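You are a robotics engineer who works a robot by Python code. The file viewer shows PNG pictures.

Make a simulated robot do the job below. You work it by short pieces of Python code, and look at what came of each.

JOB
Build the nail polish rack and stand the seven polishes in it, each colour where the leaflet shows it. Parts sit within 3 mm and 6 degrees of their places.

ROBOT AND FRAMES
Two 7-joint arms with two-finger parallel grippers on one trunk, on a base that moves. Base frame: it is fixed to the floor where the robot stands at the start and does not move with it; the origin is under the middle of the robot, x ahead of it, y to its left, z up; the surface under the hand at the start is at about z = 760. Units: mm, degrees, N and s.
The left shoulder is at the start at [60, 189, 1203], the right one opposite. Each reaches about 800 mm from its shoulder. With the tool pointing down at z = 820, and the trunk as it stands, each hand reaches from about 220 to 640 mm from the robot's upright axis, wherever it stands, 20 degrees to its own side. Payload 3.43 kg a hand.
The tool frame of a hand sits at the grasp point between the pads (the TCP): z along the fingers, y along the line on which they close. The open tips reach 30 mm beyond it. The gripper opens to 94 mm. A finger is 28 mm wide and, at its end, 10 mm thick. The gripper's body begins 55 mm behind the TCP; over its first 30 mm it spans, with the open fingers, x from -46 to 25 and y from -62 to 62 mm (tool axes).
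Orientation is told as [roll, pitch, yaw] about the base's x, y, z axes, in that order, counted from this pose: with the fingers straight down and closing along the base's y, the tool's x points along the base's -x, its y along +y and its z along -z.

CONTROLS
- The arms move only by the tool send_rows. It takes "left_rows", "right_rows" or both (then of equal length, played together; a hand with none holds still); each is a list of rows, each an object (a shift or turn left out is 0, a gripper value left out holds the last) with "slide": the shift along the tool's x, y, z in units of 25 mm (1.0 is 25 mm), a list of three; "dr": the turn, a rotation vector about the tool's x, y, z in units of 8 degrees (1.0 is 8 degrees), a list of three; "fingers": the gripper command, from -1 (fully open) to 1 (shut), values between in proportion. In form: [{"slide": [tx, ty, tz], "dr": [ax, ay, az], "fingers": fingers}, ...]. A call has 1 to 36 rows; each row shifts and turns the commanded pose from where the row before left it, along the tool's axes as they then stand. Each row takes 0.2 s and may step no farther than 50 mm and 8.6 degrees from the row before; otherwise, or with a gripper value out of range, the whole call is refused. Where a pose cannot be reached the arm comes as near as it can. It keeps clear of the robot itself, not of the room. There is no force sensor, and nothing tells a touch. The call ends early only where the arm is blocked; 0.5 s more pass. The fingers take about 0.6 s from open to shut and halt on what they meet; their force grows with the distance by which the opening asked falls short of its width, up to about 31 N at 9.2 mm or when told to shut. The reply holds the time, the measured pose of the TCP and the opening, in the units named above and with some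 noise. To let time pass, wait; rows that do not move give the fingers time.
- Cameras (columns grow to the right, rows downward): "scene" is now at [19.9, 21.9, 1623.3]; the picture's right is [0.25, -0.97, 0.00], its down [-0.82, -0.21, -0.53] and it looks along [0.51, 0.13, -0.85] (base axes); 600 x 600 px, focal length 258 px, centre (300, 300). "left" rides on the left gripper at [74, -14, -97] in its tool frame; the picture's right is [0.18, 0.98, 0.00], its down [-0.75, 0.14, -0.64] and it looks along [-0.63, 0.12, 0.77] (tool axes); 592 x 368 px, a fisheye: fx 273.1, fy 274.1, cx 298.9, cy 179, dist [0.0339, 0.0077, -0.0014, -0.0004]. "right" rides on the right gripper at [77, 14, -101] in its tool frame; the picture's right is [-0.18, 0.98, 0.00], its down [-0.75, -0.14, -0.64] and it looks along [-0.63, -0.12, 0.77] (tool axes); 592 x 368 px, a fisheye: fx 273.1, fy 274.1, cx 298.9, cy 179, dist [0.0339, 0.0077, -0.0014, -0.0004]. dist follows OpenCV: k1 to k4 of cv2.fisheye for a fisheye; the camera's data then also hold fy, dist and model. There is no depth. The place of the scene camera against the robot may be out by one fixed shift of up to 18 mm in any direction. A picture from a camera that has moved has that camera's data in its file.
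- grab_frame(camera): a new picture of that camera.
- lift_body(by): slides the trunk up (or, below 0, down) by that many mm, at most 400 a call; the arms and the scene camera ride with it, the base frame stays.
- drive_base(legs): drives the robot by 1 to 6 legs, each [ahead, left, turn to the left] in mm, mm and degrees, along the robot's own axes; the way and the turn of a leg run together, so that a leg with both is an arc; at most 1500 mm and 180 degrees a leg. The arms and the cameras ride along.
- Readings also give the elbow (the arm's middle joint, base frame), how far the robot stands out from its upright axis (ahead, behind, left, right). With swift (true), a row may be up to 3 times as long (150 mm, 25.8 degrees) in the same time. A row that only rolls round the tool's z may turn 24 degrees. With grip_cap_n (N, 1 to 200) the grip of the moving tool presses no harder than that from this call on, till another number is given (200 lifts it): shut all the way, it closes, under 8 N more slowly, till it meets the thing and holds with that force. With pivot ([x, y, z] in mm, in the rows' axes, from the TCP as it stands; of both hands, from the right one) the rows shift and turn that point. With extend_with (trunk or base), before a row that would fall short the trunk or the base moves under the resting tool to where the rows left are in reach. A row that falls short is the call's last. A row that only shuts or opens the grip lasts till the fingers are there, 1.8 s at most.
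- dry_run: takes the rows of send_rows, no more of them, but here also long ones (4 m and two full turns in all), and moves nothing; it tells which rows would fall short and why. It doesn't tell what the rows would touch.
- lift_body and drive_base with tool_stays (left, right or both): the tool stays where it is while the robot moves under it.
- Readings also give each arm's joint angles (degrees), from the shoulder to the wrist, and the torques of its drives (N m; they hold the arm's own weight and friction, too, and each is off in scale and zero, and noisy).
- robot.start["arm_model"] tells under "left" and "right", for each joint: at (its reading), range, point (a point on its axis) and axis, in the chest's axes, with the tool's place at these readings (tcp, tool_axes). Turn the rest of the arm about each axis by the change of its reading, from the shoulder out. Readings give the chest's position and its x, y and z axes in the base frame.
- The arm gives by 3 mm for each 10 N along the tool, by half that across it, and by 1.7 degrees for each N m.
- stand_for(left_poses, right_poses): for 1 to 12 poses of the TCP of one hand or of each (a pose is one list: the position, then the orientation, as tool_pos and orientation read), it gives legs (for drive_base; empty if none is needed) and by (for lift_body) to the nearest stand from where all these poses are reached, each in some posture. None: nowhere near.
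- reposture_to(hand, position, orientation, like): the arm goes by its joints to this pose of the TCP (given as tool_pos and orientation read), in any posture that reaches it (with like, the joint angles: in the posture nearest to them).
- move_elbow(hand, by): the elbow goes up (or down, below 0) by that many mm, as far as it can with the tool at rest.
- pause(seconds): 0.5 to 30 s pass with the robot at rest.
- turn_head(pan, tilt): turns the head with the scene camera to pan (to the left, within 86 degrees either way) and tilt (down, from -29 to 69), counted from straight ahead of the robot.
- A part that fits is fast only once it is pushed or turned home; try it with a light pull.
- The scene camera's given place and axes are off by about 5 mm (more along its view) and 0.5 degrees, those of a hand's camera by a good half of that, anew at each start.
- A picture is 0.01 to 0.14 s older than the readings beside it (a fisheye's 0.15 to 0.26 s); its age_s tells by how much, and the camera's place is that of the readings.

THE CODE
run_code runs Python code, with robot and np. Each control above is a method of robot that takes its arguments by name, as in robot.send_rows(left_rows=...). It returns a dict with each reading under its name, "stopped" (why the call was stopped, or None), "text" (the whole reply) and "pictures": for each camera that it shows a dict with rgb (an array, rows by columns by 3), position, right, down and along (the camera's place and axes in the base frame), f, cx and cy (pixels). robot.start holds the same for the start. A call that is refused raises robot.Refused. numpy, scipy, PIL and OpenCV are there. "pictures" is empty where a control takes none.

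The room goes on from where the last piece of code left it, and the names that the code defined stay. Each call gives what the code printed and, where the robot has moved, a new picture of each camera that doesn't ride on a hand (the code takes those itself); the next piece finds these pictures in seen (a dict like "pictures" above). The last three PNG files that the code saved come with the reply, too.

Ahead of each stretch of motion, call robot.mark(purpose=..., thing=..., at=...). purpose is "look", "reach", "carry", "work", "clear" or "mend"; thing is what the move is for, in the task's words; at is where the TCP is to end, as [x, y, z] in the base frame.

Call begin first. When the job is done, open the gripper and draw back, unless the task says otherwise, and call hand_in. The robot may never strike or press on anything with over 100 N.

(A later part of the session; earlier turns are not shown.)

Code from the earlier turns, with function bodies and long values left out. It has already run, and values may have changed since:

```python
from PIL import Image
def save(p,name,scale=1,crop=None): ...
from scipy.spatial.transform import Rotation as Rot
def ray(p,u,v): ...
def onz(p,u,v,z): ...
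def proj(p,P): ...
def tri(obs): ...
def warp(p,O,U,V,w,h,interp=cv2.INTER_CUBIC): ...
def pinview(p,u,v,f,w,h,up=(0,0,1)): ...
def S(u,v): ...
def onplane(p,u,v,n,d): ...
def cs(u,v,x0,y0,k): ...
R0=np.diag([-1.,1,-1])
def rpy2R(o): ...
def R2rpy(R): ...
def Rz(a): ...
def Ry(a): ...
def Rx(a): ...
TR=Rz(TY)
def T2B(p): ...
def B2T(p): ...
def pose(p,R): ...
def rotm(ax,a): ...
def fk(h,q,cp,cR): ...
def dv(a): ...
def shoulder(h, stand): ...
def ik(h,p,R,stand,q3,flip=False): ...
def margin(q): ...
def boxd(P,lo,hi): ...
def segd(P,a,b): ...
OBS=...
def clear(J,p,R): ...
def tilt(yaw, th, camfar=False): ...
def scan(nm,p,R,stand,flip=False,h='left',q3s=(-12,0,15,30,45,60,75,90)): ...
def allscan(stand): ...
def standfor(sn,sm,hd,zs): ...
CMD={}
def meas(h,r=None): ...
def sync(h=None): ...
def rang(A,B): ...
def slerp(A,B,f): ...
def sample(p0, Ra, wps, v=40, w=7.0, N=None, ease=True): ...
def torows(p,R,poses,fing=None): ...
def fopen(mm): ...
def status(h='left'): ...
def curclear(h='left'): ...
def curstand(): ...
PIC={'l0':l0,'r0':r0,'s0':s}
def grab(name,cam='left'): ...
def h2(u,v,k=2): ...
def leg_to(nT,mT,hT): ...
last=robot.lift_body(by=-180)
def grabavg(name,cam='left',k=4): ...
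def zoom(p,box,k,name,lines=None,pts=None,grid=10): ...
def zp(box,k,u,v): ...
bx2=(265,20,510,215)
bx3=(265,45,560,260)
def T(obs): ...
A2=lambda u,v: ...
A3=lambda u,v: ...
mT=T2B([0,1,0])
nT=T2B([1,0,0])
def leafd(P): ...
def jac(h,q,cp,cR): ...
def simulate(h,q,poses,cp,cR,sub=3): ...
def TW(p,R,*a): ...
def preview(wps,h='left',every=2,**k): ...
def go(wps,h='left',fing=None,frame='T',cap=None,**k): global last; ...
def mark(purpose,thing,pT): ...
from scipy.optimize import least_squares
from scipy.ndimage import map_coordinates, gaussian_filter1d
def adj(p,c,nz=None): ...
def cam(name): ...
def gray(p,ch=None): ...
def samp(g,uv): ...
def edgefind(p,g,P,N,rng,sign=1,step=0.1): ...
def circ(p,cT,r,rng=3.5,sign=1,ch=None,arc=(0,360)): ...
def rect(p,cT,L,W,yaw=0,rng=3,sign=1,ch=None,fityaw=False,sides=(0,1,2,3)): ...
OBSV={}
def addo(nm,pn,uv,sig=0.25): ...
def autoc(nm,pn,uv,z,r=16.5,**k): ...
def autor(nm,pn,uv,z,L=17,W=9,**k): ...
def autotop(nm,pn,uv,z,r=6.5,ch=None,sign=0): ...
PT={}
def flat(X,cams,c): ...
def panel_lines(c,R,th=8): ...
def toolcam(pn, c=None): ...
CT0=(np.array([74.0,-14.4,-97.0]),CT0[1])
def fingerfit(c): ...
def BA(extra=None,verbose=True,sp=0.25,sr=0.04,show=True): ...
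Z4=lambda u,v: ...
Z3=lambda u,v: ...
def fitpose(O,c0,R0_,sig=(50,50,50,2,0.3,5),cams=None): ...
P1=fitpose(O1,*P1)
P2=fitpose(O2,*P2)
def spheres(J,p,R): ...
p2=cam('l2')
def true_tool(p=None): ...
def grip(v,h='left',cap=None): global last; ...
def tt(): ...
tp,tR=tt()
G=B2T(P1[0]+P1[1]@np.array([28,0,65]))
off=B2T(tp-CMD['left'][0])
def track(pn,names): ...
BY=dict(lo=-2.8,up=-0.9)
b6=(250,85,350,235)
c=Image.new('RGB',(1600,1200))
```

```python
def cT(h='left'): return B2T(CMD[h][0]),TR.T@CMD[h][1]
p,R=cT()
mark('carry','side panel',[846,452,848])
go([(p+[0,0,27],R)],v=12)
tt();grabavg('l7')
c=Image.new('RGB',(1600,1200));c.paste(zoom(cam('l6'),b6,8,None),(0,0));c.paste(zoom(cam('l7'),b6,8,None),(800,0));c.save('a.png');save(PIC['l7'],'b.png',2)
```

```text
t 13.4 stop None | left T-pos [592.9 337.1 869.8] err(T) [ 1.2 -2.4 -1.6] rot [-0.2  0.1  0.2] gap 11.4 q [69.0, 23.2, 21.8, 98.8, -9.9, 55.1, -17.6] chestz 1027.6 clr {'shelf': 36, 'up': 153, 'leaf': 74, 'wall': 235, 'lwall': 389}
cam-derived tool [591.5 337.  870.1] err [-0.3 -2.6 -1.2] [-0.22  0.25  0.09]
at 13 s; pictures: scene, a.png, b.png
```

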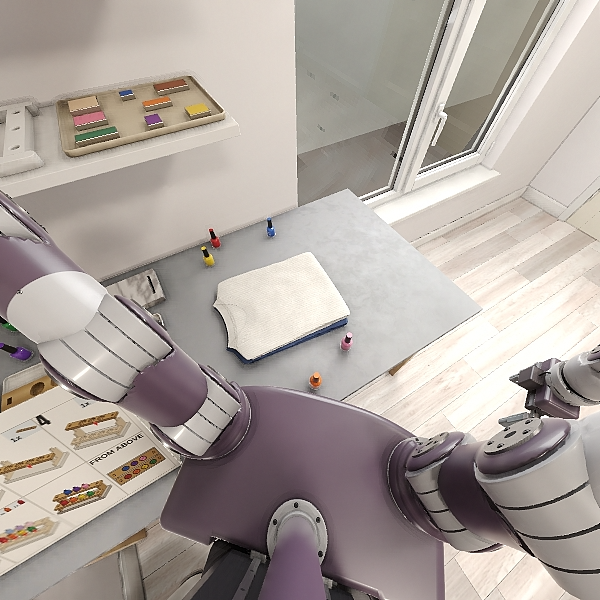

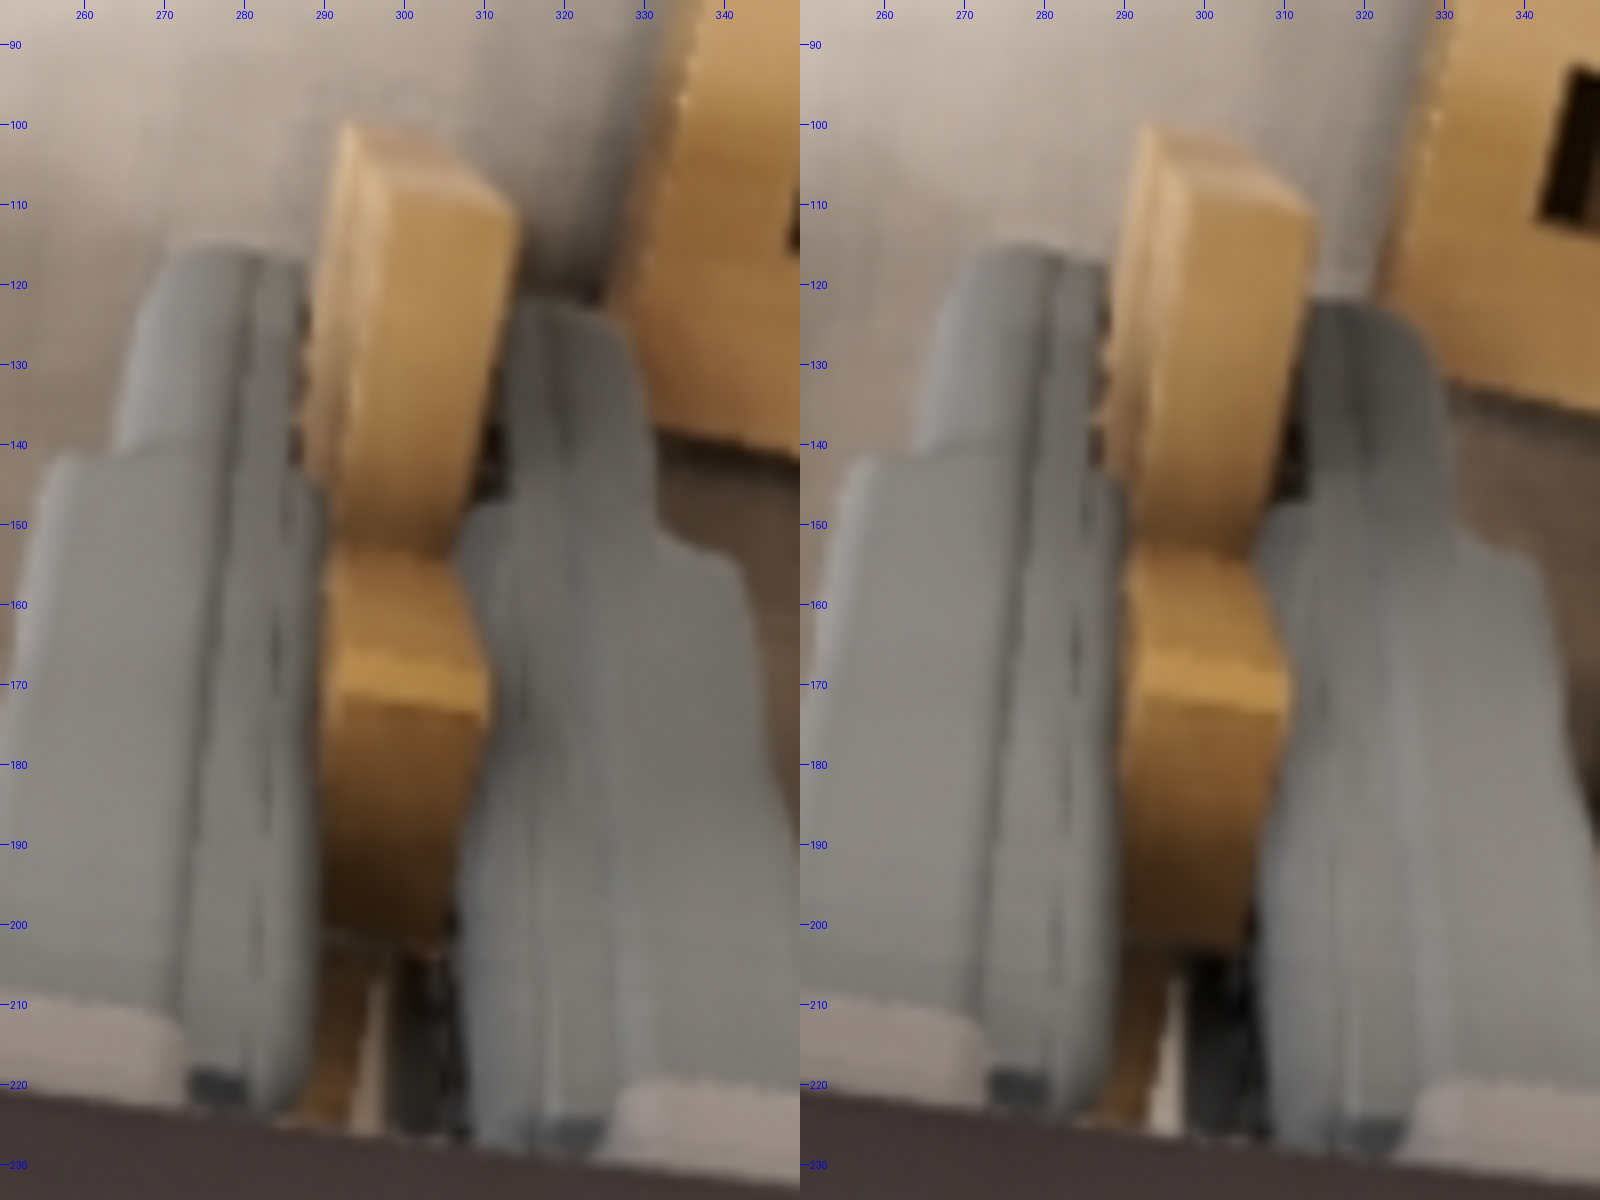

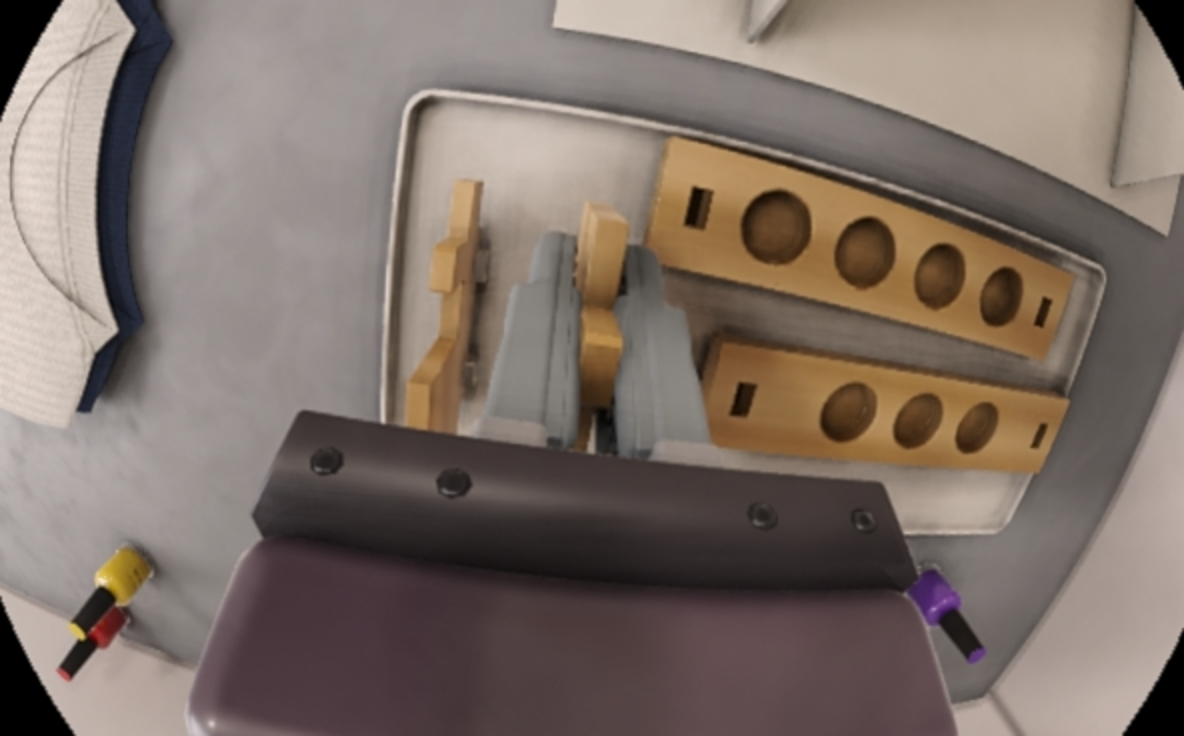

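```python
del OBSV['leafc2']['l5']
from matplotlib.path import Path as MPath
```

```text
Traceback (most recent call last):
  File "code29", line 3, in <module>
    from matplotlib.path import Path as MPath
ModuleNotFoundError: No module named 'matplotlib'
at 13 s; pictures: none, as the robot has not moved
```

```python
def inpoly(pts,poly):
    x,y=pts[...,0],pts[...,1];ins=np.zeros(x.shape,bool)
    for (x1,y1),(x2,y2) in zip(poly[:-1],poly[1:]):
        if y1==y2: continue
        ins^=((y1>y)!=(y2>y))&(x<(x2-x1)*(y-y1)/(y2-y1)+x1)
    return ins
def tool_of(p):  # tool pose from an adjusted camera
    tc=toolcam('l4');Rc=np.array([p['right'],p['down'],p['along']]).T;Rt=np.array([tc['right'],tc['down'],tc['along']]).T
    R=Rc@Rt.T;return p['position']-R@tc['position'],R
def grip_occ(p,X,pad=1.0):
    tp,tR=tool_of(p);o=(p['position']-tp)@tR;Q=(X-tp)@tR;g=p['gap']/2
    occ=np.zeros(len(X),bool)
    for sg in(1,-1):
        for lo,hi in[((-16,g-.5,0),(18,g+12.5,31)),((-16,g-2.5,-60),(19,g+17,14)),((-16,g-2.5,-60),(19,g+22,-25))]:
            lo=np.array(lo,float)-pad;hi=np.array(hi,float)+pad
            if sg<0: lo[1],hi[1]=-hi[1],-lo[1]
            d=Q-o;t1=(lo-o)/d;t2=(hi-o)/d;tn=np.minimum(t1,t2).max(1);tf=np.maximum(t1,t2).min(1);occ|=(tn<tf)&(tn<1)&(tf>0)
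    uv=proj(p,X);u,v=uv[:,0],uv[:,1]
    occ|=(u>105)&(u<462)&(v>202+(u-150)*0.123)
    occ|=(u<4)|(u>587)|(v<3)|(v>364)|(np.hypot(u-299,v-179)>305)
    return occ
DIM=dict(L=60.,Tn=40.,Td=14.,H1=24.,H2=70.,a=31.,w=8.,h=24.,th=8.,s=0.)
def prof(D):
    L,Tn,Td,H1,H2,a,w,h,s_=[D[k] for k in('L','Tn','Td','H1','H2','a','w','h','s')]
    return np.array([(-Tn,-Td),(Tn,-Td),(Tn,0),(L,0),(L,H2),(a+w,H2),(a+w,H2+h),(a-w,H2+h),(a-w,H2),(s_,H2),(s_,H1),(-a+w,H1),(-a+w,H1+h),(-a-w,H1+h),(-a-w,H1),(-L,H1),(-L,0),(-Tn,0),(-Tn,-Td)],float)
def psegs(D):
    Pf=prof(D);a=[np.c_[Pf[:,0],np.full(len(Pf),y),Pf[:,1]] for y in(-D['th']/2,D['th']/2)]
    return np.array([(x[i],x[i+1]) for x in a for i in range(len(Pf)-1)]+[(a[0][i],a[1][i]) for i in range(len(Pf)-1)])
def panel_lines(c,R,D=None): return [sg@R.T+c for sg in psegs(D or DIM)]
def panel_occ(pose_,o,X,D=None):
    D=D or DIM;c,R=pose_;ol=(o-c)@R;Q=(X-c)@R;d=ol-Q;d/=np.linalg.norm(d,axis=1)[:,None]
    ts=np.r_[np.arange(1.0,30,0.7),np.arange(30,150,1.5)];Y=Q[:,None]+ts[None,:,None]*d[:,None]
    return ((np.abs(Y[...,1])<D['th']/2-1e-3)&inpoly(Y[...,[0,2]],prof(D))).any(1)
def search(p,X,Tn,rng=2.5,minsep=2.5):
    uv=proj(p,X);t=proj(p,X+Tn*.2)-uv;t/=np.linalg.norm(t,axis=1)[:,None];nr=np.c_[-t[:,1],t[:,0]]
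    ts=np.arange(-rng-1,rng+1.01,.1);G_=0
    for ch in range(3):
        g=p['rgb'][...,ch].astype(float)
        I=np.mean([samp(g,uv[:,None]+ts[None,:,None]*nr[:,None]+k*t[:,None]) for k in(-1,0,1)],0)
        G_=G_+(gaussian_filter1d(I,4,axis=1,order=1)*10)**2
    G_=np.sqrt(G_);k=(G_*np.exp(-ts**2/(2*(1.5*rng)**2)))[:,10:-10].argmax(1)+10;ok=(k>10)&(k<len(ts)-11)
    for _ in range(6):
        i=np.arange(len(k));k=np.clip(k+(G_[i,k+1]>G_[i,k])-1*(G_[i,k-1]>G_[i,k]),1,len(ts)-2)
    return uv+ts[k][:,None]*nr,nr,G_[np.arange(len(k)),k]*ok
def mkpose(P0,x): return P0[0]+TR@x[:3],TR@Rot.from_rotvec(np.radians(x[3:6])).as_matrix()@TR.T@P0[1]
def fitpanels(items,dims=(),sig=(30,30,30,2,1,3),iters=4,zmin=-3,occs=(),rng=2.5):
    # items: list of (pose,[picture names])
    global DIM
    poses=[it[0] for it in items];P00=list(poses);xs=np.zeros(6*len(items)+len(dims));D0=dict(DIM)
    def unpack(x):
        D=dict(D0)
        for k,v in zip(dims,x[6*len(items):]): D[k]=D0[k]+v
        return [mkpose(P00[i],x[6*i:6*i+6]) for i in range(len(items))],D
    for it in range(iters):
        poses,D=unpack(xs);S_=psegs(D);idx=[];fr=[]
        for j,(a,b) in enumerate(S_):
            l=np.linalg.norm(b-a)
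            for f in np.linspace(2.2/l,1-2.2/l,max(3,int(l/3))): idx.append(j);fr.append(f)
        idx=np.array(idx);fr=np.array(fr)[:,None];obs=[]
        for i,(_,pns) in enumerate(items):
            for pn in pns:
                p=cam(pn);c,R=poses[i];Lc=S_[idx,0]*(1-fr)+S_[idx,1]*fr;X=Lc@R.T+c;Tn=(S_[idx,1]-S_[idx,0])@R.T;Tn/=np.linalg.norm(Tn,axis=1)[:,None]
                vis=~grip_occ(p,X)&(Lc[:,2]>zmin)
                for po in list(poses[i:i+1])+[o for o,names in occs if pn in names and np.linalg.norm(o[0]-c)>10]: vis&=~panel_occ(po,p['position'],X,D)
                w_=np.where(vis)[0]
                if len(w_)==0: continue
                uv=proj(p,X[w_]);tn=proj(p,X[w_]+Tn[w_])-uv;ln=np.linalg.norm(tn,axis=1);tn/=ln[:,None]
                dd=np.linalg.norm(uv[:,None]-uv[None],axis=2);near=((dd<3.2)&(idx[w_][:,None]!=idx[w_][None])&(np.abs(tn@tn.T)>0.8)&(np.abs(np.einsum('ijk,ik->ij',uv[None]-uv[:,None],tn))<2)).any(1)
                w_=w_[~near&(ln>.3)]
                e,nr,g=search(p,X[w_],Tn[w_],rng if it<2 else 1.5);ok=g>7
                obs.append((i,p,idx[w_][ok],fr[w_][ok],e[ok],nr[ok],np.minimum(g[ok],25)/25,pn))
        def f(x):
            ps_,D=unpack(x);S_=psegs(D);r=[]
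            for i,p,ix,ff,e,nr,w,_ in obs:
                X=(S_[ix,0]*(1-ff)+S_[ix,1]*ff)@ps_[i][1].T+ps_[i][0];r.append(((proj(p,X)-e)*nr).sum(1)*w/0.4)
            r=np.concatenate(r);r=np.sign(r)*np.sqrt(2*np.log1p(r*r/2))
            return np.r_[r,x[:6*len(items)]/np.tile(sig,len(items)),x[6*len(items):]/2]
        so=least_squares(f,xs);xs=so.x
    poses,D=unpack(xs);DIM=D
    sd=np.sqrt(np.diag(np.linalg.inv(so.jac.T@so.jac)))
    for i,(c,R) in enumerate(poses):
        Rt=TR.T@R;Rt=Rt if Rt[0,0]>0 else Rt@Rz(180)
        print('panel',B2T(c).round(2),np.degrees(Rot.from_matrix(Rt).as_rotvec()).round(2),'sd',sd[6*i:6*i+6].round(2))
    print({k:round(v,2) for k,v in D.items()},[(o[7],len(o[2])) for o in obs],'rms',round(float(np.sqrt(np.mean(so.fun**2))),2))
    return poses
track('l7',['losR','lo1','lo2','lo3','lo4','losL','upsR','up1','up2','up3','upsL'])
addo('leafc','l7',h2(553,27),0.6);addo('leafc2','l7',h2(1168,236),0.8);addo('yellowtop','l7',h2(77,631),0.7);addo('purpletop','l7',h2(977,655),0.7);addo('redtop','l7',h2(64,675),0.7)
BA(flat,sp=0.4,sr=0.06)
P1,P2=fitpanels([(P1,['l2','l3','l4','l5']),(P2,['l2','l3','l4','l5','l7'])],dims=('L','H1','H2','a','w','h','th','s'),sig=(30,30,30,2,.3,3))
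c=Image.new('RGB',(1600,1200));c.paste(zoom(cam('l5'),b6,8,None,panel_lines(*P1)),(0,0));c.paste(zoom(cam('l7'),(180,75,280,225),8,None,panel_lines(*P2)),(800,0));c.save('a.png')
```

```text
losR [-0.6 -0.3  0. ] (np.float64(16.6), np.float64(9.0))
lo1 [-0.5 -0.2  0. ] (np.float64(16.11), 0.1)
lo2 [-0.5 -0.4  0. ] (np.float64(16.13), 0.11)
lo3 [-0.6 -0.7  0. ] (np.float64(16.11), 0.1)
lo4 [-0.7 -1.1  0. ] (np.float64(15.92), 0.11)
losL [-0.8 -1.4  0. ] (np.float64(16.1), np.float64(8.6))
upsR [-1.2 -0.3  0. ] (np.float64(17.0), np.float64(8.9))
up1 [-0.8 -0.7  0. ] (np.float64(16.11), 0.11)
up2 [-0.9 -1.1  0. ] (np.float64(16.04), 0.12)
up3 [-1.  -1.3  0. ] (np.float64(16.05), 0.18)
upsL [-1.1 -1.8  0. ] (np.float64(16.8), np.float64(8.7))
cal [  4.04  -3.94 -16.96  -0.16  -0.2    0.21] sd [0.4  1.69 1.77 0.15 0.11 0.11] cost 27.0 121 tip [17.8 29.9  1. ]
  l0 [ 0.01 -0.04  0.04 -0.02 -0.02  0.01]
  l1 [-0.18 -0.12 -0.17 -0.01  0.06 -0.03]
  l2 [ 0.41 -0.11 -0.05 -0.01 -0.06 -0.07]
  l3 [-0.23  0.08  0.01  0.02  0.01 -0.  ]
  l4 [-0.22  0.33 -0.38 -0.08  0.02  0.06]
  l5 [-0.03 -0.12  0.09  0.03 -0.01  0.04]
  l7 [ 0.23 -0.02  0.46  0.05 -0.01 -0.02]
[]
losR [554.2 380.6 782.2]; lo1 [555.8 416.  782.1]; lo2 [558.1 461.7 782.1]; lo3 [560.3 507.5 782.1]; lo4 [562.6 553.3 782.1]; losL [564.4 590.1 782.1]; upsR [634.8 419.4 782.1]; up1 [635.5 477.7 782.1]; up2 [636.1 523.5 782.1]; up3 [636.7 569.5 782.1]; upsL [637.9 629.3 782.1]; leafc [488.  310.7 766.3]; leafc2 [487.2 735.2 762.2]; bluetop [ 846.4 -201.5  827. ]; yellowtop [812.7  60.7 843.4]; redtop [879.6  11.6 843.4]; purpletop [764.3 603.6 837.3]; four [422.5 410.3 989. ]; 
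panel [616.08 338.   781.84] [-0.14 -0.07 -0.91] sd [0.16 0.13 0.41 0.09 0.13 0.1 ]
panel [615.53 288.6  780.76] [ 0.02 -0.09 -1.1 ] sd [0.14 0.09 0.39 0.1  0.15 0.08]
{'L': np.float64(59.47), 'Tn': 40.0, 'Td': 14.0, 'H1': np.float64(22.22), 'H2': np.float64(67.43), 'a': np.float64(30.88), 'w': np.float64(7.77), 'h': np.float64(22.08), 'th': np.float64(7.42), 's': np.float64(0.35)} [('l2', 88), ('l3', 66), ('l4', 72), ('l5', 66), ('l2', 67), ('l3', 183), ('l4', 3), ('l5', 51), ('l7', 101)] rms 0.68
at 13 s; pictures: a.png
```

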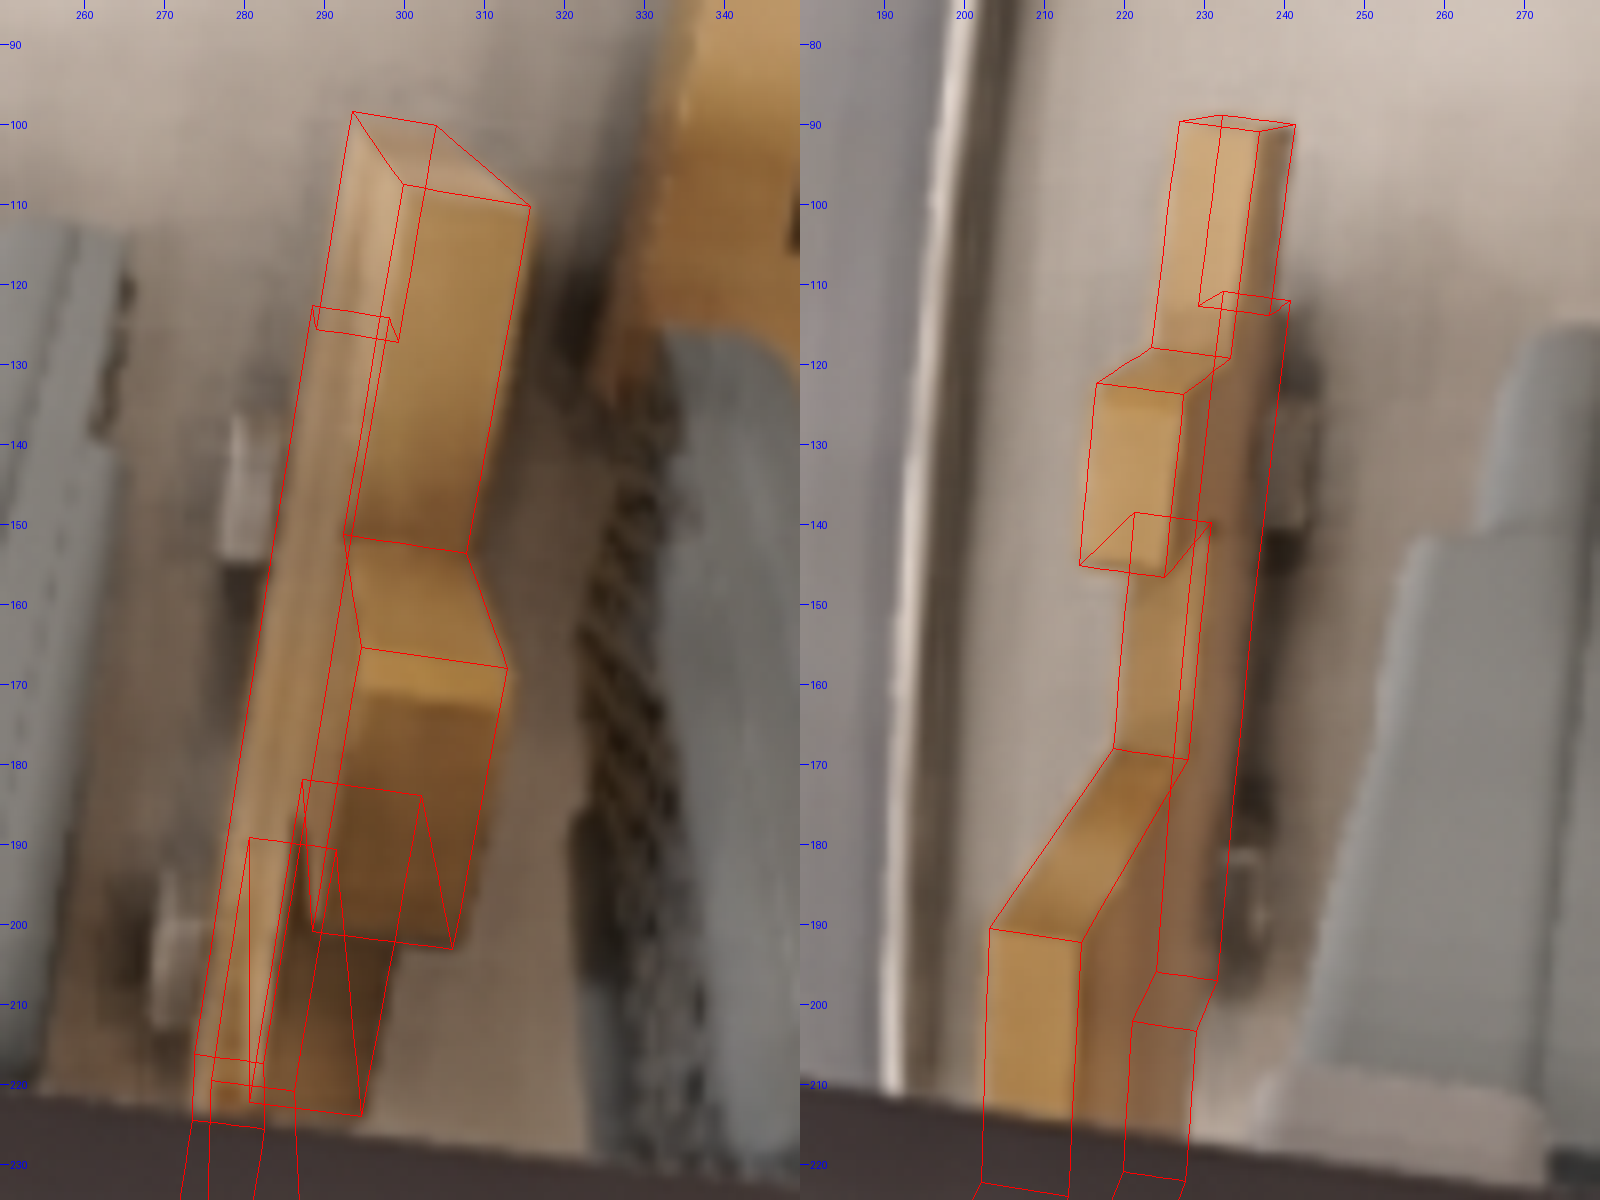

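```python
def inhand(pose_,pn):
    tp,tR=tool_of(cam(pn));return tR.T@(pose_[0]-tp),tR.T@pose_[1]
def fromhand(H,tp,tR): return tp+tR@H[0],tR@H[1]
H5=inhand(P1,'l5');print(H5[0].round(2))
Pq=fitpanels([(fromhand(H5,*tool_of(cam('l7'))),['l7'])],sig=(1,1,.7,.7,.3,.7))[0]
H1_=inhand(Pq,'l7');print(H1_[0].round(2),np.degrees(Rot.from_matrix(H1_[1]@(tilt(0,-20).T@Rz(180)).T).as_rotvec()).round(2))
def tr(th,psi,yaw=0): return Rz(yaw)@Ry(-th)@R0@Rz(psi)
wps=[((598,368,890),tr(-8,-30)),((625,415,895),tr(5,-90)),((685,445,890),tr(15,-145)),((750,448,882),tr(20,-180,0.8))]
ps=preview(wps+[((845,452,868),tr(20,-180,0.8))],every=3,w=8)
scan('hover',[845,452,868],tr(20,-180),curstand())
```

```text
[-43.4    0.68  49.22]
panel [616.43 336.86 809.38] [ 0.77 -0.27 -1.81] sd [0.29 0.47 0.56 0.18 0.21 0.4 ]
{'L': np.float64(59.47), 'Tn': 40.0, 'Td': 14.0, 'H1': np.float64(22.22), 'H2': np.float64(67.43), 'a': np.float64(30.88), 'w': np.float64(7.77), 'h': np.float64(22.08), 'th': np.float64(7.42), 's': np.float64(0.35)} [('l7', 32)] rms 0.79
[-44.37   0.52  48.88] [-1.19 -0.49  0.5 ]
0 [593. 343. 874.] [ 70.  23.  22.  99.  -9.  54. -15.] err 0.0 0.0 {'shelf': 37, 'up': 154, 'leaf': 73, 'wall': 237, 'lwall': 384}
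3 [597. 363. 887.] [ 74.  18.  22. 101.  -6.  48.   0.] err 0.0 0.0 {'shelf': 47, 'up': 160, 'leaf': 70, 'wall': 262, 'lwall': 362}
6 [606. 382. 891.] [ 78.  17.  22. 100.  -2.  45.  16.] err 0.0 0.0 {'shelf': 53, 'up': 164, 'leaf': 92, 'wall': 252, 'lwall': 347}
9 [616. 400. 893.] [81. 17. 22. 99.  3. 41. 33.] err 0.0 0.0 {'shelf': 58, 'up': 168, 'leaf': 103, 'wall': 246, 'lwall': 339}
12 [630. 417. 895.] [83. 18. 22. 98.  6. 37. 52.] err 0.0 0.0 {'shelf': 61, 'up': 170, 'leaf': 103, 'wall': 242, 'lwall': 331}
15 [655. 430. 892.] [84. 22. 21. 94. 12. 37. 69.] err 0.0 0.0 {'shelf': 56, 'up': 170, 'leaf': 114, 'wall': 224, 'lwall': 305}
18 [681. 443. 890.] [84. 25. 20. 91. 17. 34. 89.] err 0.0 0.0 {'shelf': 51, 'up': 170, 'leaf': 110, 'wall': 183, 'lwall': 285}
21 [721. 447. 886.] [ 82.  31.  18.  86.  20.  33. 112.] err 0.0 0.0 {'shelf': 36, 'up': 170, 'leaf': 100, 'wall': 140, 'lwall': 279}
24 [786. 450. 877.] [ 78.  42.  12.  74.  18.  36. 135.] err 0.0 0.0 {'shelf': 14, 'up': 181, 'leaf': 76, 'wall': 79, 'lwall': 278}
26 [845. 452. 868.] [ 75.  56.   6.  58.  14.  44. 142.] err 0.0 0.0 {'shelf': 8, 'up': 215, 'leaf': 40, 'wall': 20, 'lwall': 276}
hover -12:shelf5(J4 68,14,43,141) 0:shelf7(J4 61,14,44,141) 15:shelf13(J4 51,14,46,142) 30:wall20(J4 37,13,49,143)
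at 13 s; pictures: none, as the robot has not moved
```

```python
go(wps,w=8)
tt();save(grabavg('l8'),'a.png',2)
```

```text
t 19.0 stop None | left T-pos [750.  448.7 881.8] err(T) [ 0.   0.7 -0.2] rot [ 0.  -0.3  0.1] gap 11.4 q [80.8, 34.3, 16.3, 82.2, 21.8, 32.3, 128.3] chestz 1027.6 clr {'shelf': 29, 'up': 172, 'leaf': 93, 'wall': 118, 'lwall': 279}
cam-derived tool [749.  446.  881.9] err [-1.  -2.  -0.1] [-0.2  -0.29 -0.02]
at 19 s; pictures: scene, a.png
```

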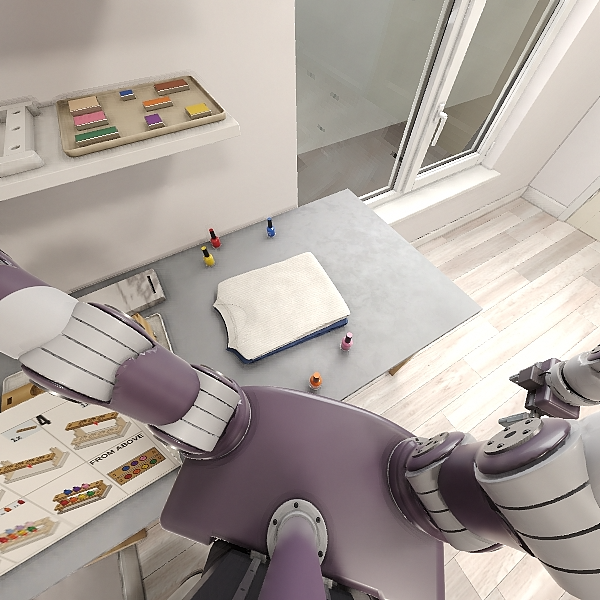

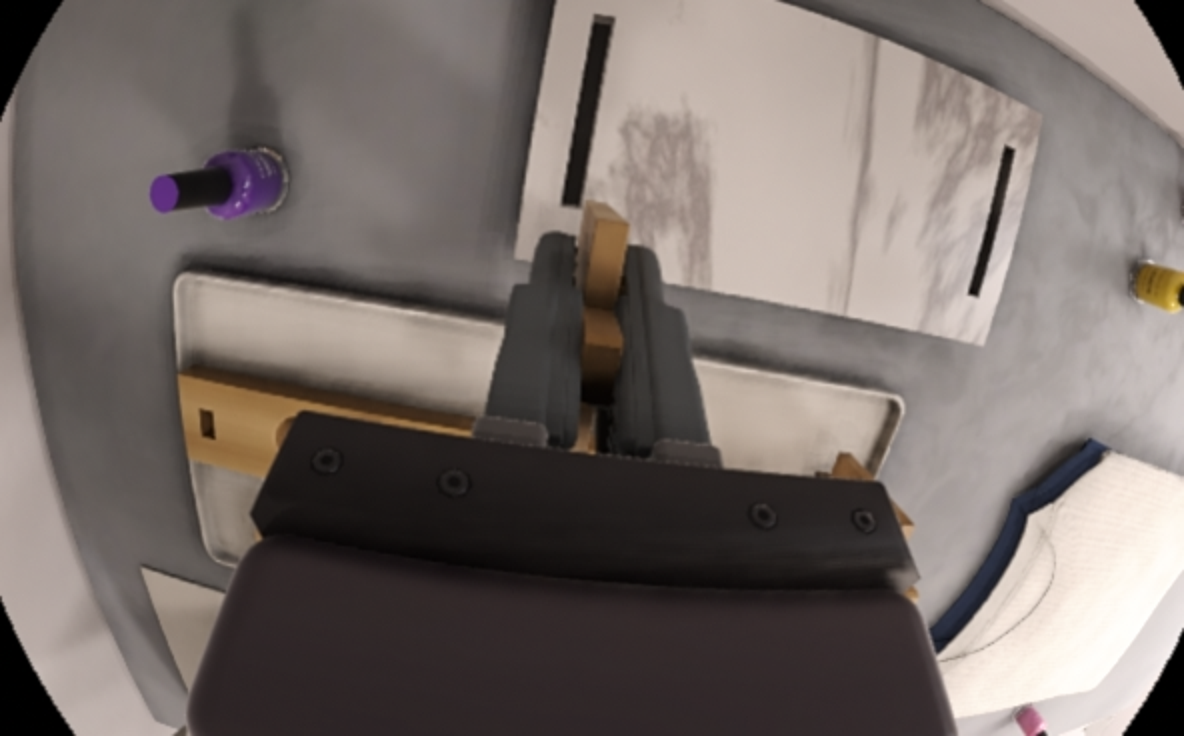

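```python
def slot(nm,pn,c0,L=81,W=8.5,yaw=0.7,**k):
    p=cam(pn);c,L,W,y=rect(p,c0,L,W,yaw=yaw,fityaw=True,**k);addo(nm,pn,proj(p,T2B(c)),0.25);print(nm,pn,c.round(2),round(L,1),round(W,1),round(y,2));return c,y
p8=cam('l8')
slot('bsR','l2',[819,243,782]);slot('bsR','l8',B2T(onz(p8,*h2(992,220),782)));slot('bsL','l8',B2T(onz(p8,*h2(589,108),782)))
autor('upsL','l8',h2(207,424),782,yaw=-.9)
autotop('purpletop','l8',h2(164,194),837.3)
for pn in('l7','l5','l3'): autotop('purpletop',pn,OBSV['purpletop'][pn][0],837.3)
addo('leafc2','l8',h2(141,566),0.8)
addo('basec','l8',h2(986,346),0.6);addo('basec','l2',zp(bx2,6,104,737),0.5);addo('basec','l3',zp(bx3,5,55,800),0.6)
addo('basec2','l8',h2(1044,116),0.6);addo('basec2','l2',zp(bx2,6,62,1015),0.5)
def flat(X,cams,c):
    z=[X[k][2] for k in X if k[:2] in('lo','up')];zb=[X[k][2] for k in X if k[:2] in('bs','ba')]
    return np.r_[(np.array(z)-np.mean(z))/0.2,(np.array(zb)-np.mean(zb))/0.2]
BA(flat,sp=0.4,sr=0.06)
zb=PT['bsR'][2];p8=cam('l8')
cR_,yR=slot('bsR','l8',B2T(onz(p8,*h2(992,220),zb)));cL,yL=slot('bsL','l8',B2T(onz(p8,*h2(589,108),zb)))
print(np.linalg.norm(cL-cR_),np.degrees(np.arctan2(-(cL-cR_)[0],(cL-cR_)[1])),np.linalg.norm(PT['losL']-PT['losR']),np.linalg.norm(PT['upsL']-PT['upsR']))
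def ortho(p,n0,n1,m0,m1,z,k=5):
    return warp(p,T2B([n1,m1,z]),-mT/k,-nT/k,int((m1-m0)*k),int((n1-n0)*k))
Image.fromarray(ortho(p8,740,900,210,490,zb)).save('a.png')
```

```text
bsR l2 [819.09 243.7  782.  ] 81.0 6.9 1.23
bsR l8 [821.21 239.55 782.  ] 81.6 8.5 0.74
bsL l8 [818.94 454.1  782.  ] 81.3 8.2 0.59
upsL l8 [643.6 630.2 782. ] 16.8 9.1 -0.9
purpletop l8 [770.2 605.3 837.3] 7.0 0.09
purpletop l7 [765.4 604.8 837.3] 7.16 0.37
purpletop l5 [766.2 605.7 837.3] 7.01 0.39
purpletop l3 [764.9 604.7 837.3] 7.07 0.48
cal [  3.79  -1.58 -16.69  -0.17  -0.23   0.18] sd [0.33 0.58 1.53 0.1  0.06 0.11] cost 31.7 135 tip [15.6 28.8  1. ]
  l0 [-0.   -0.02  0.04 -0.01 -0.01  0.01]
  l1 [-0.17 -0.19 -0.19 -0.01  0.07 -0.04]
  l2 [ 0.4  -0.12 -0.06 -0.   -0.05 -0.08]
  l3 [-0.24 -0.14 -0.05 -0.01  0.01 -0.  ]
  l4 [-0.24  0.43 -0.31 -0.07  0.02  0.07]
  l5 [ 0.03  0.01  0.12  0.03 -0.01  0.03]
  l7 [ 0.27  0.12  0.56  0.07 -0.02 -0.02]
  l8 [-0.05 -0.09 -0.11 -0.    0.    0.  ]
[('leafc', 'l1', [-0.3, -1.7])]
losR [556.7 380.9 782. ]; lo1 [558.3 416.4 781.9]; lo2 [560.6 462.2 781.9]; lo3 [562.8 508.1 781.9]; lo4 [565.  554.1 781.9]; losL [566.8 591.  781.9]; upsR [637.6 419.8 781.9]; up1 [638.2 478.3 781.9]; up2 [638.8 524.3 781.9]; up3 [639.4 570.3 781.9]; upsL [640.6 630.4 781.9]; leafc [490.2 310.7 766.1]; leafc2 [489.5 733.7 763.5]; bluetop [ 847.8 -201.   829.3]; yellowtop [814.7  61.5 844.6]; redtop [881.5  12.4 844.8]; purpletop [767.7 605.  838. ]; four [424.5 410.4 990.3]; bsR [818.4 243.4 786.5]; basec [753.5 221.6 786.5]; basec2 [883.3 223.3 786.5]; 
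bsR l8 [818.28 243.47 786.49] 80.1 8.3 0.72
bsL l8 [816.03 454.13 786.49] 79.9 8.0 0.61
210.67720792722903 0.6106741213504744 210.35861599471858 210.59301009411084
at 19 s; pictures: a.png
```

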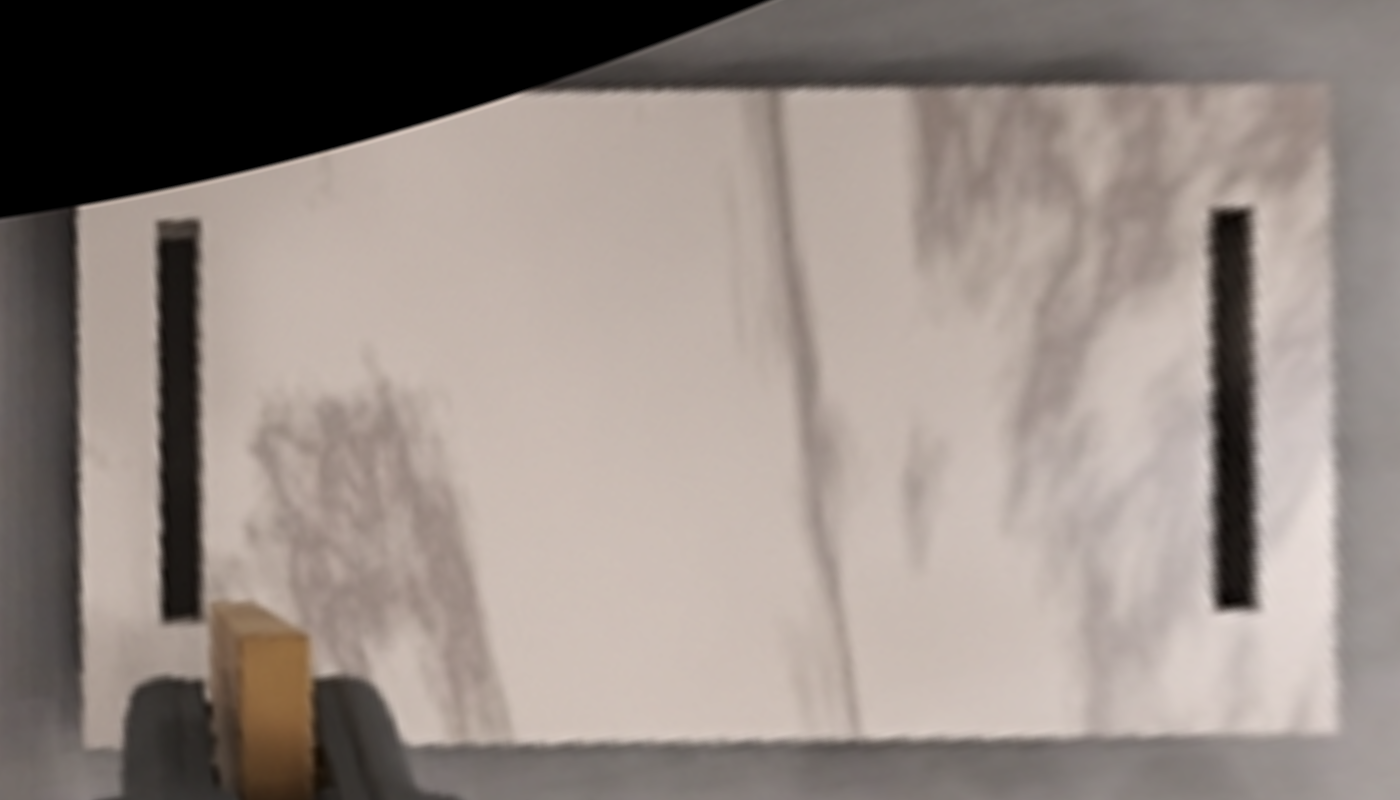

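```python
P1,P2=fitpanels([(P1,['l2','l3','l4','l5']),(P2,['l2','l3','l4','l5','l7'])],dims=('L','H1','H2','a','w','h','th','s'),sig=(30,30,30,2,.1,3))
H5=inhand(P1,'l5')
Hflush=tilt(0,-20).T@Rz(180)
def hrep(H): print('in hand',H[0].round(2),'rot about panel axes',np.degrees(Rot.from_matrix(Hflush.T@H[1]).as_rotvec()).round(2),'y at tenon ends',[(H[0]+H[1]@np.array([x,0,-16]))[1].round(2) for x in(-40,40)],'y at far corner',(H[0]+H[1]@np.array([60,0,0]))[1].round(2),'tab',(H[0]+H[1]@np.array([31,0,90]))[1].round(2))
hrep(H5)
H0=(np.array([H5[0][0],0,H5[0][2]]),Hflush)
for pn in('l6','l7','l8'):
    Pq=fitpanels([(fromhand(H0,*tool_of(cam(pn))),[pn])],sig=(1,1,.7,.7,.3,.7))[0];hrep(inhand(Pq,pn))
b6=(270,90,330,215)
c=Image.new('RGB',(1800,1250))
c.paste(zoom(cam('l8'),b6,10,None),(0,0));c.paste(zoom(cam('l8'),b6,10,None,panel_lines(*Pq)),(600,0));c.paste(zoom(cam('l8'),b6,10,None,panel_lines(*fromhand(H0,*tool_of(cam('l8'))))),(1200,0));c.save('a.png')
```

```text
panel [618.64 338.14 782.14] [-0.18 -0.05 -0.85] sd [0.15 0.13 0.42 0.09 0.08 0.1 ]
panel [618.22 288.59 780.87] [-0.01 -0.1  -1.07] sd [0.11 0.09 0.39 0.1  0.09 0.08]
{'L': np.float64(59.64), 'Tn': 40.0, 'Td': 14.0, 'H1': np.float64(22.07), 'H2': np.float64(67.52), 'a': np.float64(30.99), 'w': np.float64(7.78), 'h': np.float64(22.15), 'th': np.float64(7.46), 's': np.float64(0.37)} [('l2', 87), ('l3', 63), ('l4', 72), ('l5', 67), ('l2', 65), ('l3', 184), ('l4', 1), ('l5', 45), ('l7', 97)] rms 0.68
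in hand [-45.65   0.75  48.11] rot about panel axes [0.11 0.11 0.11] y at tenon ends [np.float64(0.8), np.float64(0.64)] y at far corner 0.63 tab 0.85
panel [618.48 337.3  783.07] [ 0.06  0.13 -1.57] sd [0.28 0.49 0.59 0.18 0.21 0.46]
{'L': np.float64(59.64), 'Tn': 40.0, 'Td': 14.0, 'H1': np.float64(22.07), 'H2': np.float64(67.52), 'a': np.float64(30.99), 'w': np.float64(7.78), 'h': np.float64(22.15), 'th': np.float64(7.46), 's': np.float64(0.37)} [('l6', 24)] rms 0.74
in hand [-46.12  -0.63  48.02] rot about panel axes [ 0.11  0.07 -0.77] y at tenon ends [np.float64(-1.2), np.float64(-0.12)] y at far corner 0.18 tab -0.04
panel [618.96 336.97 809.55] [ 0.56 -0.21 -1.66] sd [0.3  0.52 0.56 0.21 0.21 0.44]
{'L': np.float64(59.64), 'Tn': 40.0, 'Td': 14.0, 'H1': np.float64(22.07), 'H2': np.float64(67.52), 'a': np.float64(30.99), 'w': np.float64(7.78), 'h': np.float64(22.15), 'th': np.float64(7.46), 's': np.float64(0.37)} [('l7', 24)] rms 0.8
in hand [-46.68   0.52  47.97] rot about panel axes [-0.73  0.42 -0.73] y at tenon ends [np.float64(0.21), np.float64(1.24)] y at far corner 1.29 tab -0.21
panel [722.04 445.46 820.85] [ 0.   -0.23  0.56] sd [0.16 0.52 0.61 0.22 0.16 0.45]
{'L': np.float64(59.64), 'Tn': 40.0, 'Td': 14.0, 'H1': np.float64(22.07), 'H2': np.float64(67.52), 'a': np.float64(30.99), 'w': np.float64(7.78), 'h': np.float64(22.15), 'th': np.float64(7.46), 's': np.float64(0.37)} [('l8', 21)] rms 0.83
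in hand [-46.36  -0.14  47.83] rot about panel axes [ 0.2   0.06 -0.23] y at tenon ends [np.float64(-0.35), np.float64(-0.04)] y at far corner 0.09 tab 0.3
at 19 s; pictures: a.png
```

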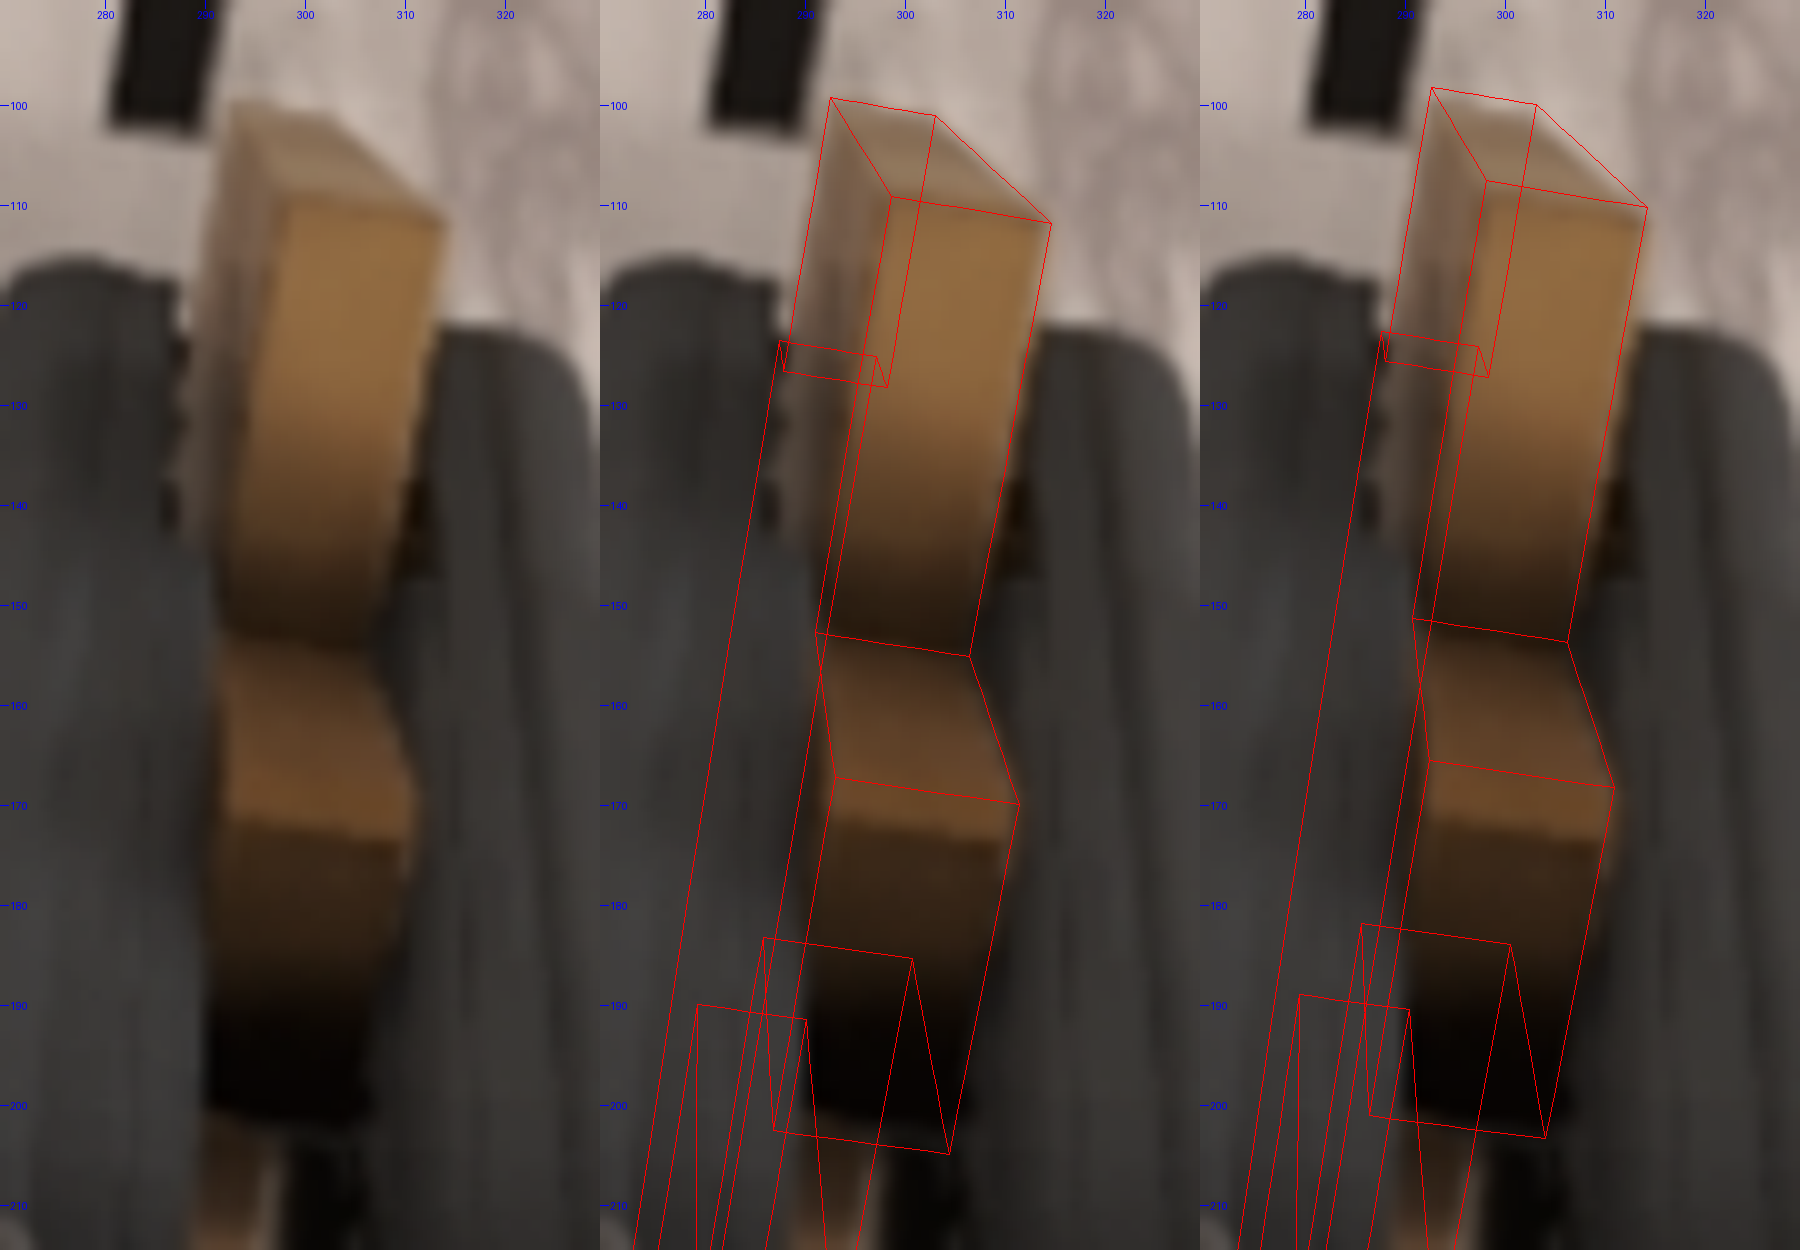

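```python
H=(np.array([-46.35,0,47.9]),Hflush)
def tool_for(H,cT_,RT_):  # T frame
    R=RT_@H[1].T;return np.array(cT_,float)-R@H[0],R
hov=tool_for(H,[816.0,454.1,809],Rz(0.62));print(hov[0])
p,R=cT();cpn,cRn=np.array(last['chest position']),np.array(last['chest axes']).T
print(last['left_elbow'])
for q3 in(16,30,45,55,65):
    r=ik('left',p,R,curstand(),q3)
    if r is None: continue
    o=simulate('left',r[0],sample(*CMD['left'],[TW(*hov)],v=25),cpn,cRn)
    print(q3,r[0].round(),r[1][2].round(),clear(r[1],p,R),'->',o[-1][0].round(),min(x[3]['shelf'] for x in o),o[-1][3])
```

```text
[843.17039727 454.39402347 869.86391018]
[463.6, 366.3, 1230.5]
16 [ 80.  35.  16.  82.  21.  32. 129.] [ 498.  319. 1233.] {'shelf': 28, 'up': 172, 'leaf': 92, 'wall': 115, 'lwall': 280} -> [ 75.  55.   6.  58.  14.  44. 142.] 8 {'shelf': 8, 'up': 214, 'leaf': 41, 'wall': 22, 'lwall': 273}
30 [ 80.  28.  30.  72.  20.  35. 131.] [ 493.  315. 1222.] {'shelf': 32, 'up': 184, 'leaf': 104, 'wall': 115, 'lwall': 280} -> [ 75.  51.  17.  49.  13.  46. 143.] 14 {'shelf': 14, 'up': 223, 'leaf': 48, 'wall': 22, 'lwall': 273}
45 [ 80.  22.  45.  59.  18.  38. 133.] [ 485.  309. 1206.] {'shelf': 38, 'up': 201, 'leaf': 103, 'wall': 115, 'lwall': 280} -> [ 75.  47.  29.  39.  13.  49. 143.] 22 {'shelf': 23, 'up': 237, 'leaf': 49, 'wall': 22, 'lwall': 273}
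55 [ 80.  18.  55.  50.  17.  42. 134.] [ 479.  305. 1192.] {'shelf': 43, 'up': 215, 'leaf': 96, 'wall': 115, 'lwall': 280} -> [ 75.  46.  36.  31.  12.  51. 144.] 29 {'shelf': 31, 'up': 249, 'leaf': 45, 'wall': 22, 'lwall': 273}
65 [ 80.  15.  65.  39.  16.  46. 136.] [ 473.  301. 1175.] {'shelf': 49, 'up': 231, 'leaf': 81, 'wall': 115, 'lwall': 280} -> [ 75.  45.  42.  22.  12.  54. 145.] 37 {'shelf': 40, 'up': 262, 'leaf': 39, 'wall': 22, 'lwall': 273}
at 19 s; pictures: none, as the robot has not moved
```

```python
last=robot.move_elbow(hand='left',by=-35);status();print(last['left_elbow']);tp,tR=tt()
```

```text
t 19.9 stop None | left T-pos [750.1 448.7 881.9] err(T) [ 0.1  0.7 -0.1] rot [ 0.  -0.3  0. ] gap 11.4 q [80.8, 32.0, 20.4, 79.2, 21.1, 33.3, 129.0] chestz 1023.5 clr {'shelf': 31, 'up': 178, 'leaf': 97, 'wall': 117, 'lwall': 281}
[461.1, 362.8, 1229.9]
cam-derived tool [749.  445.9 882. ] err [-1.  -2.1  0. ] [-0.19 -0.27 -0.09]
at 20 s; pictures: scene
```

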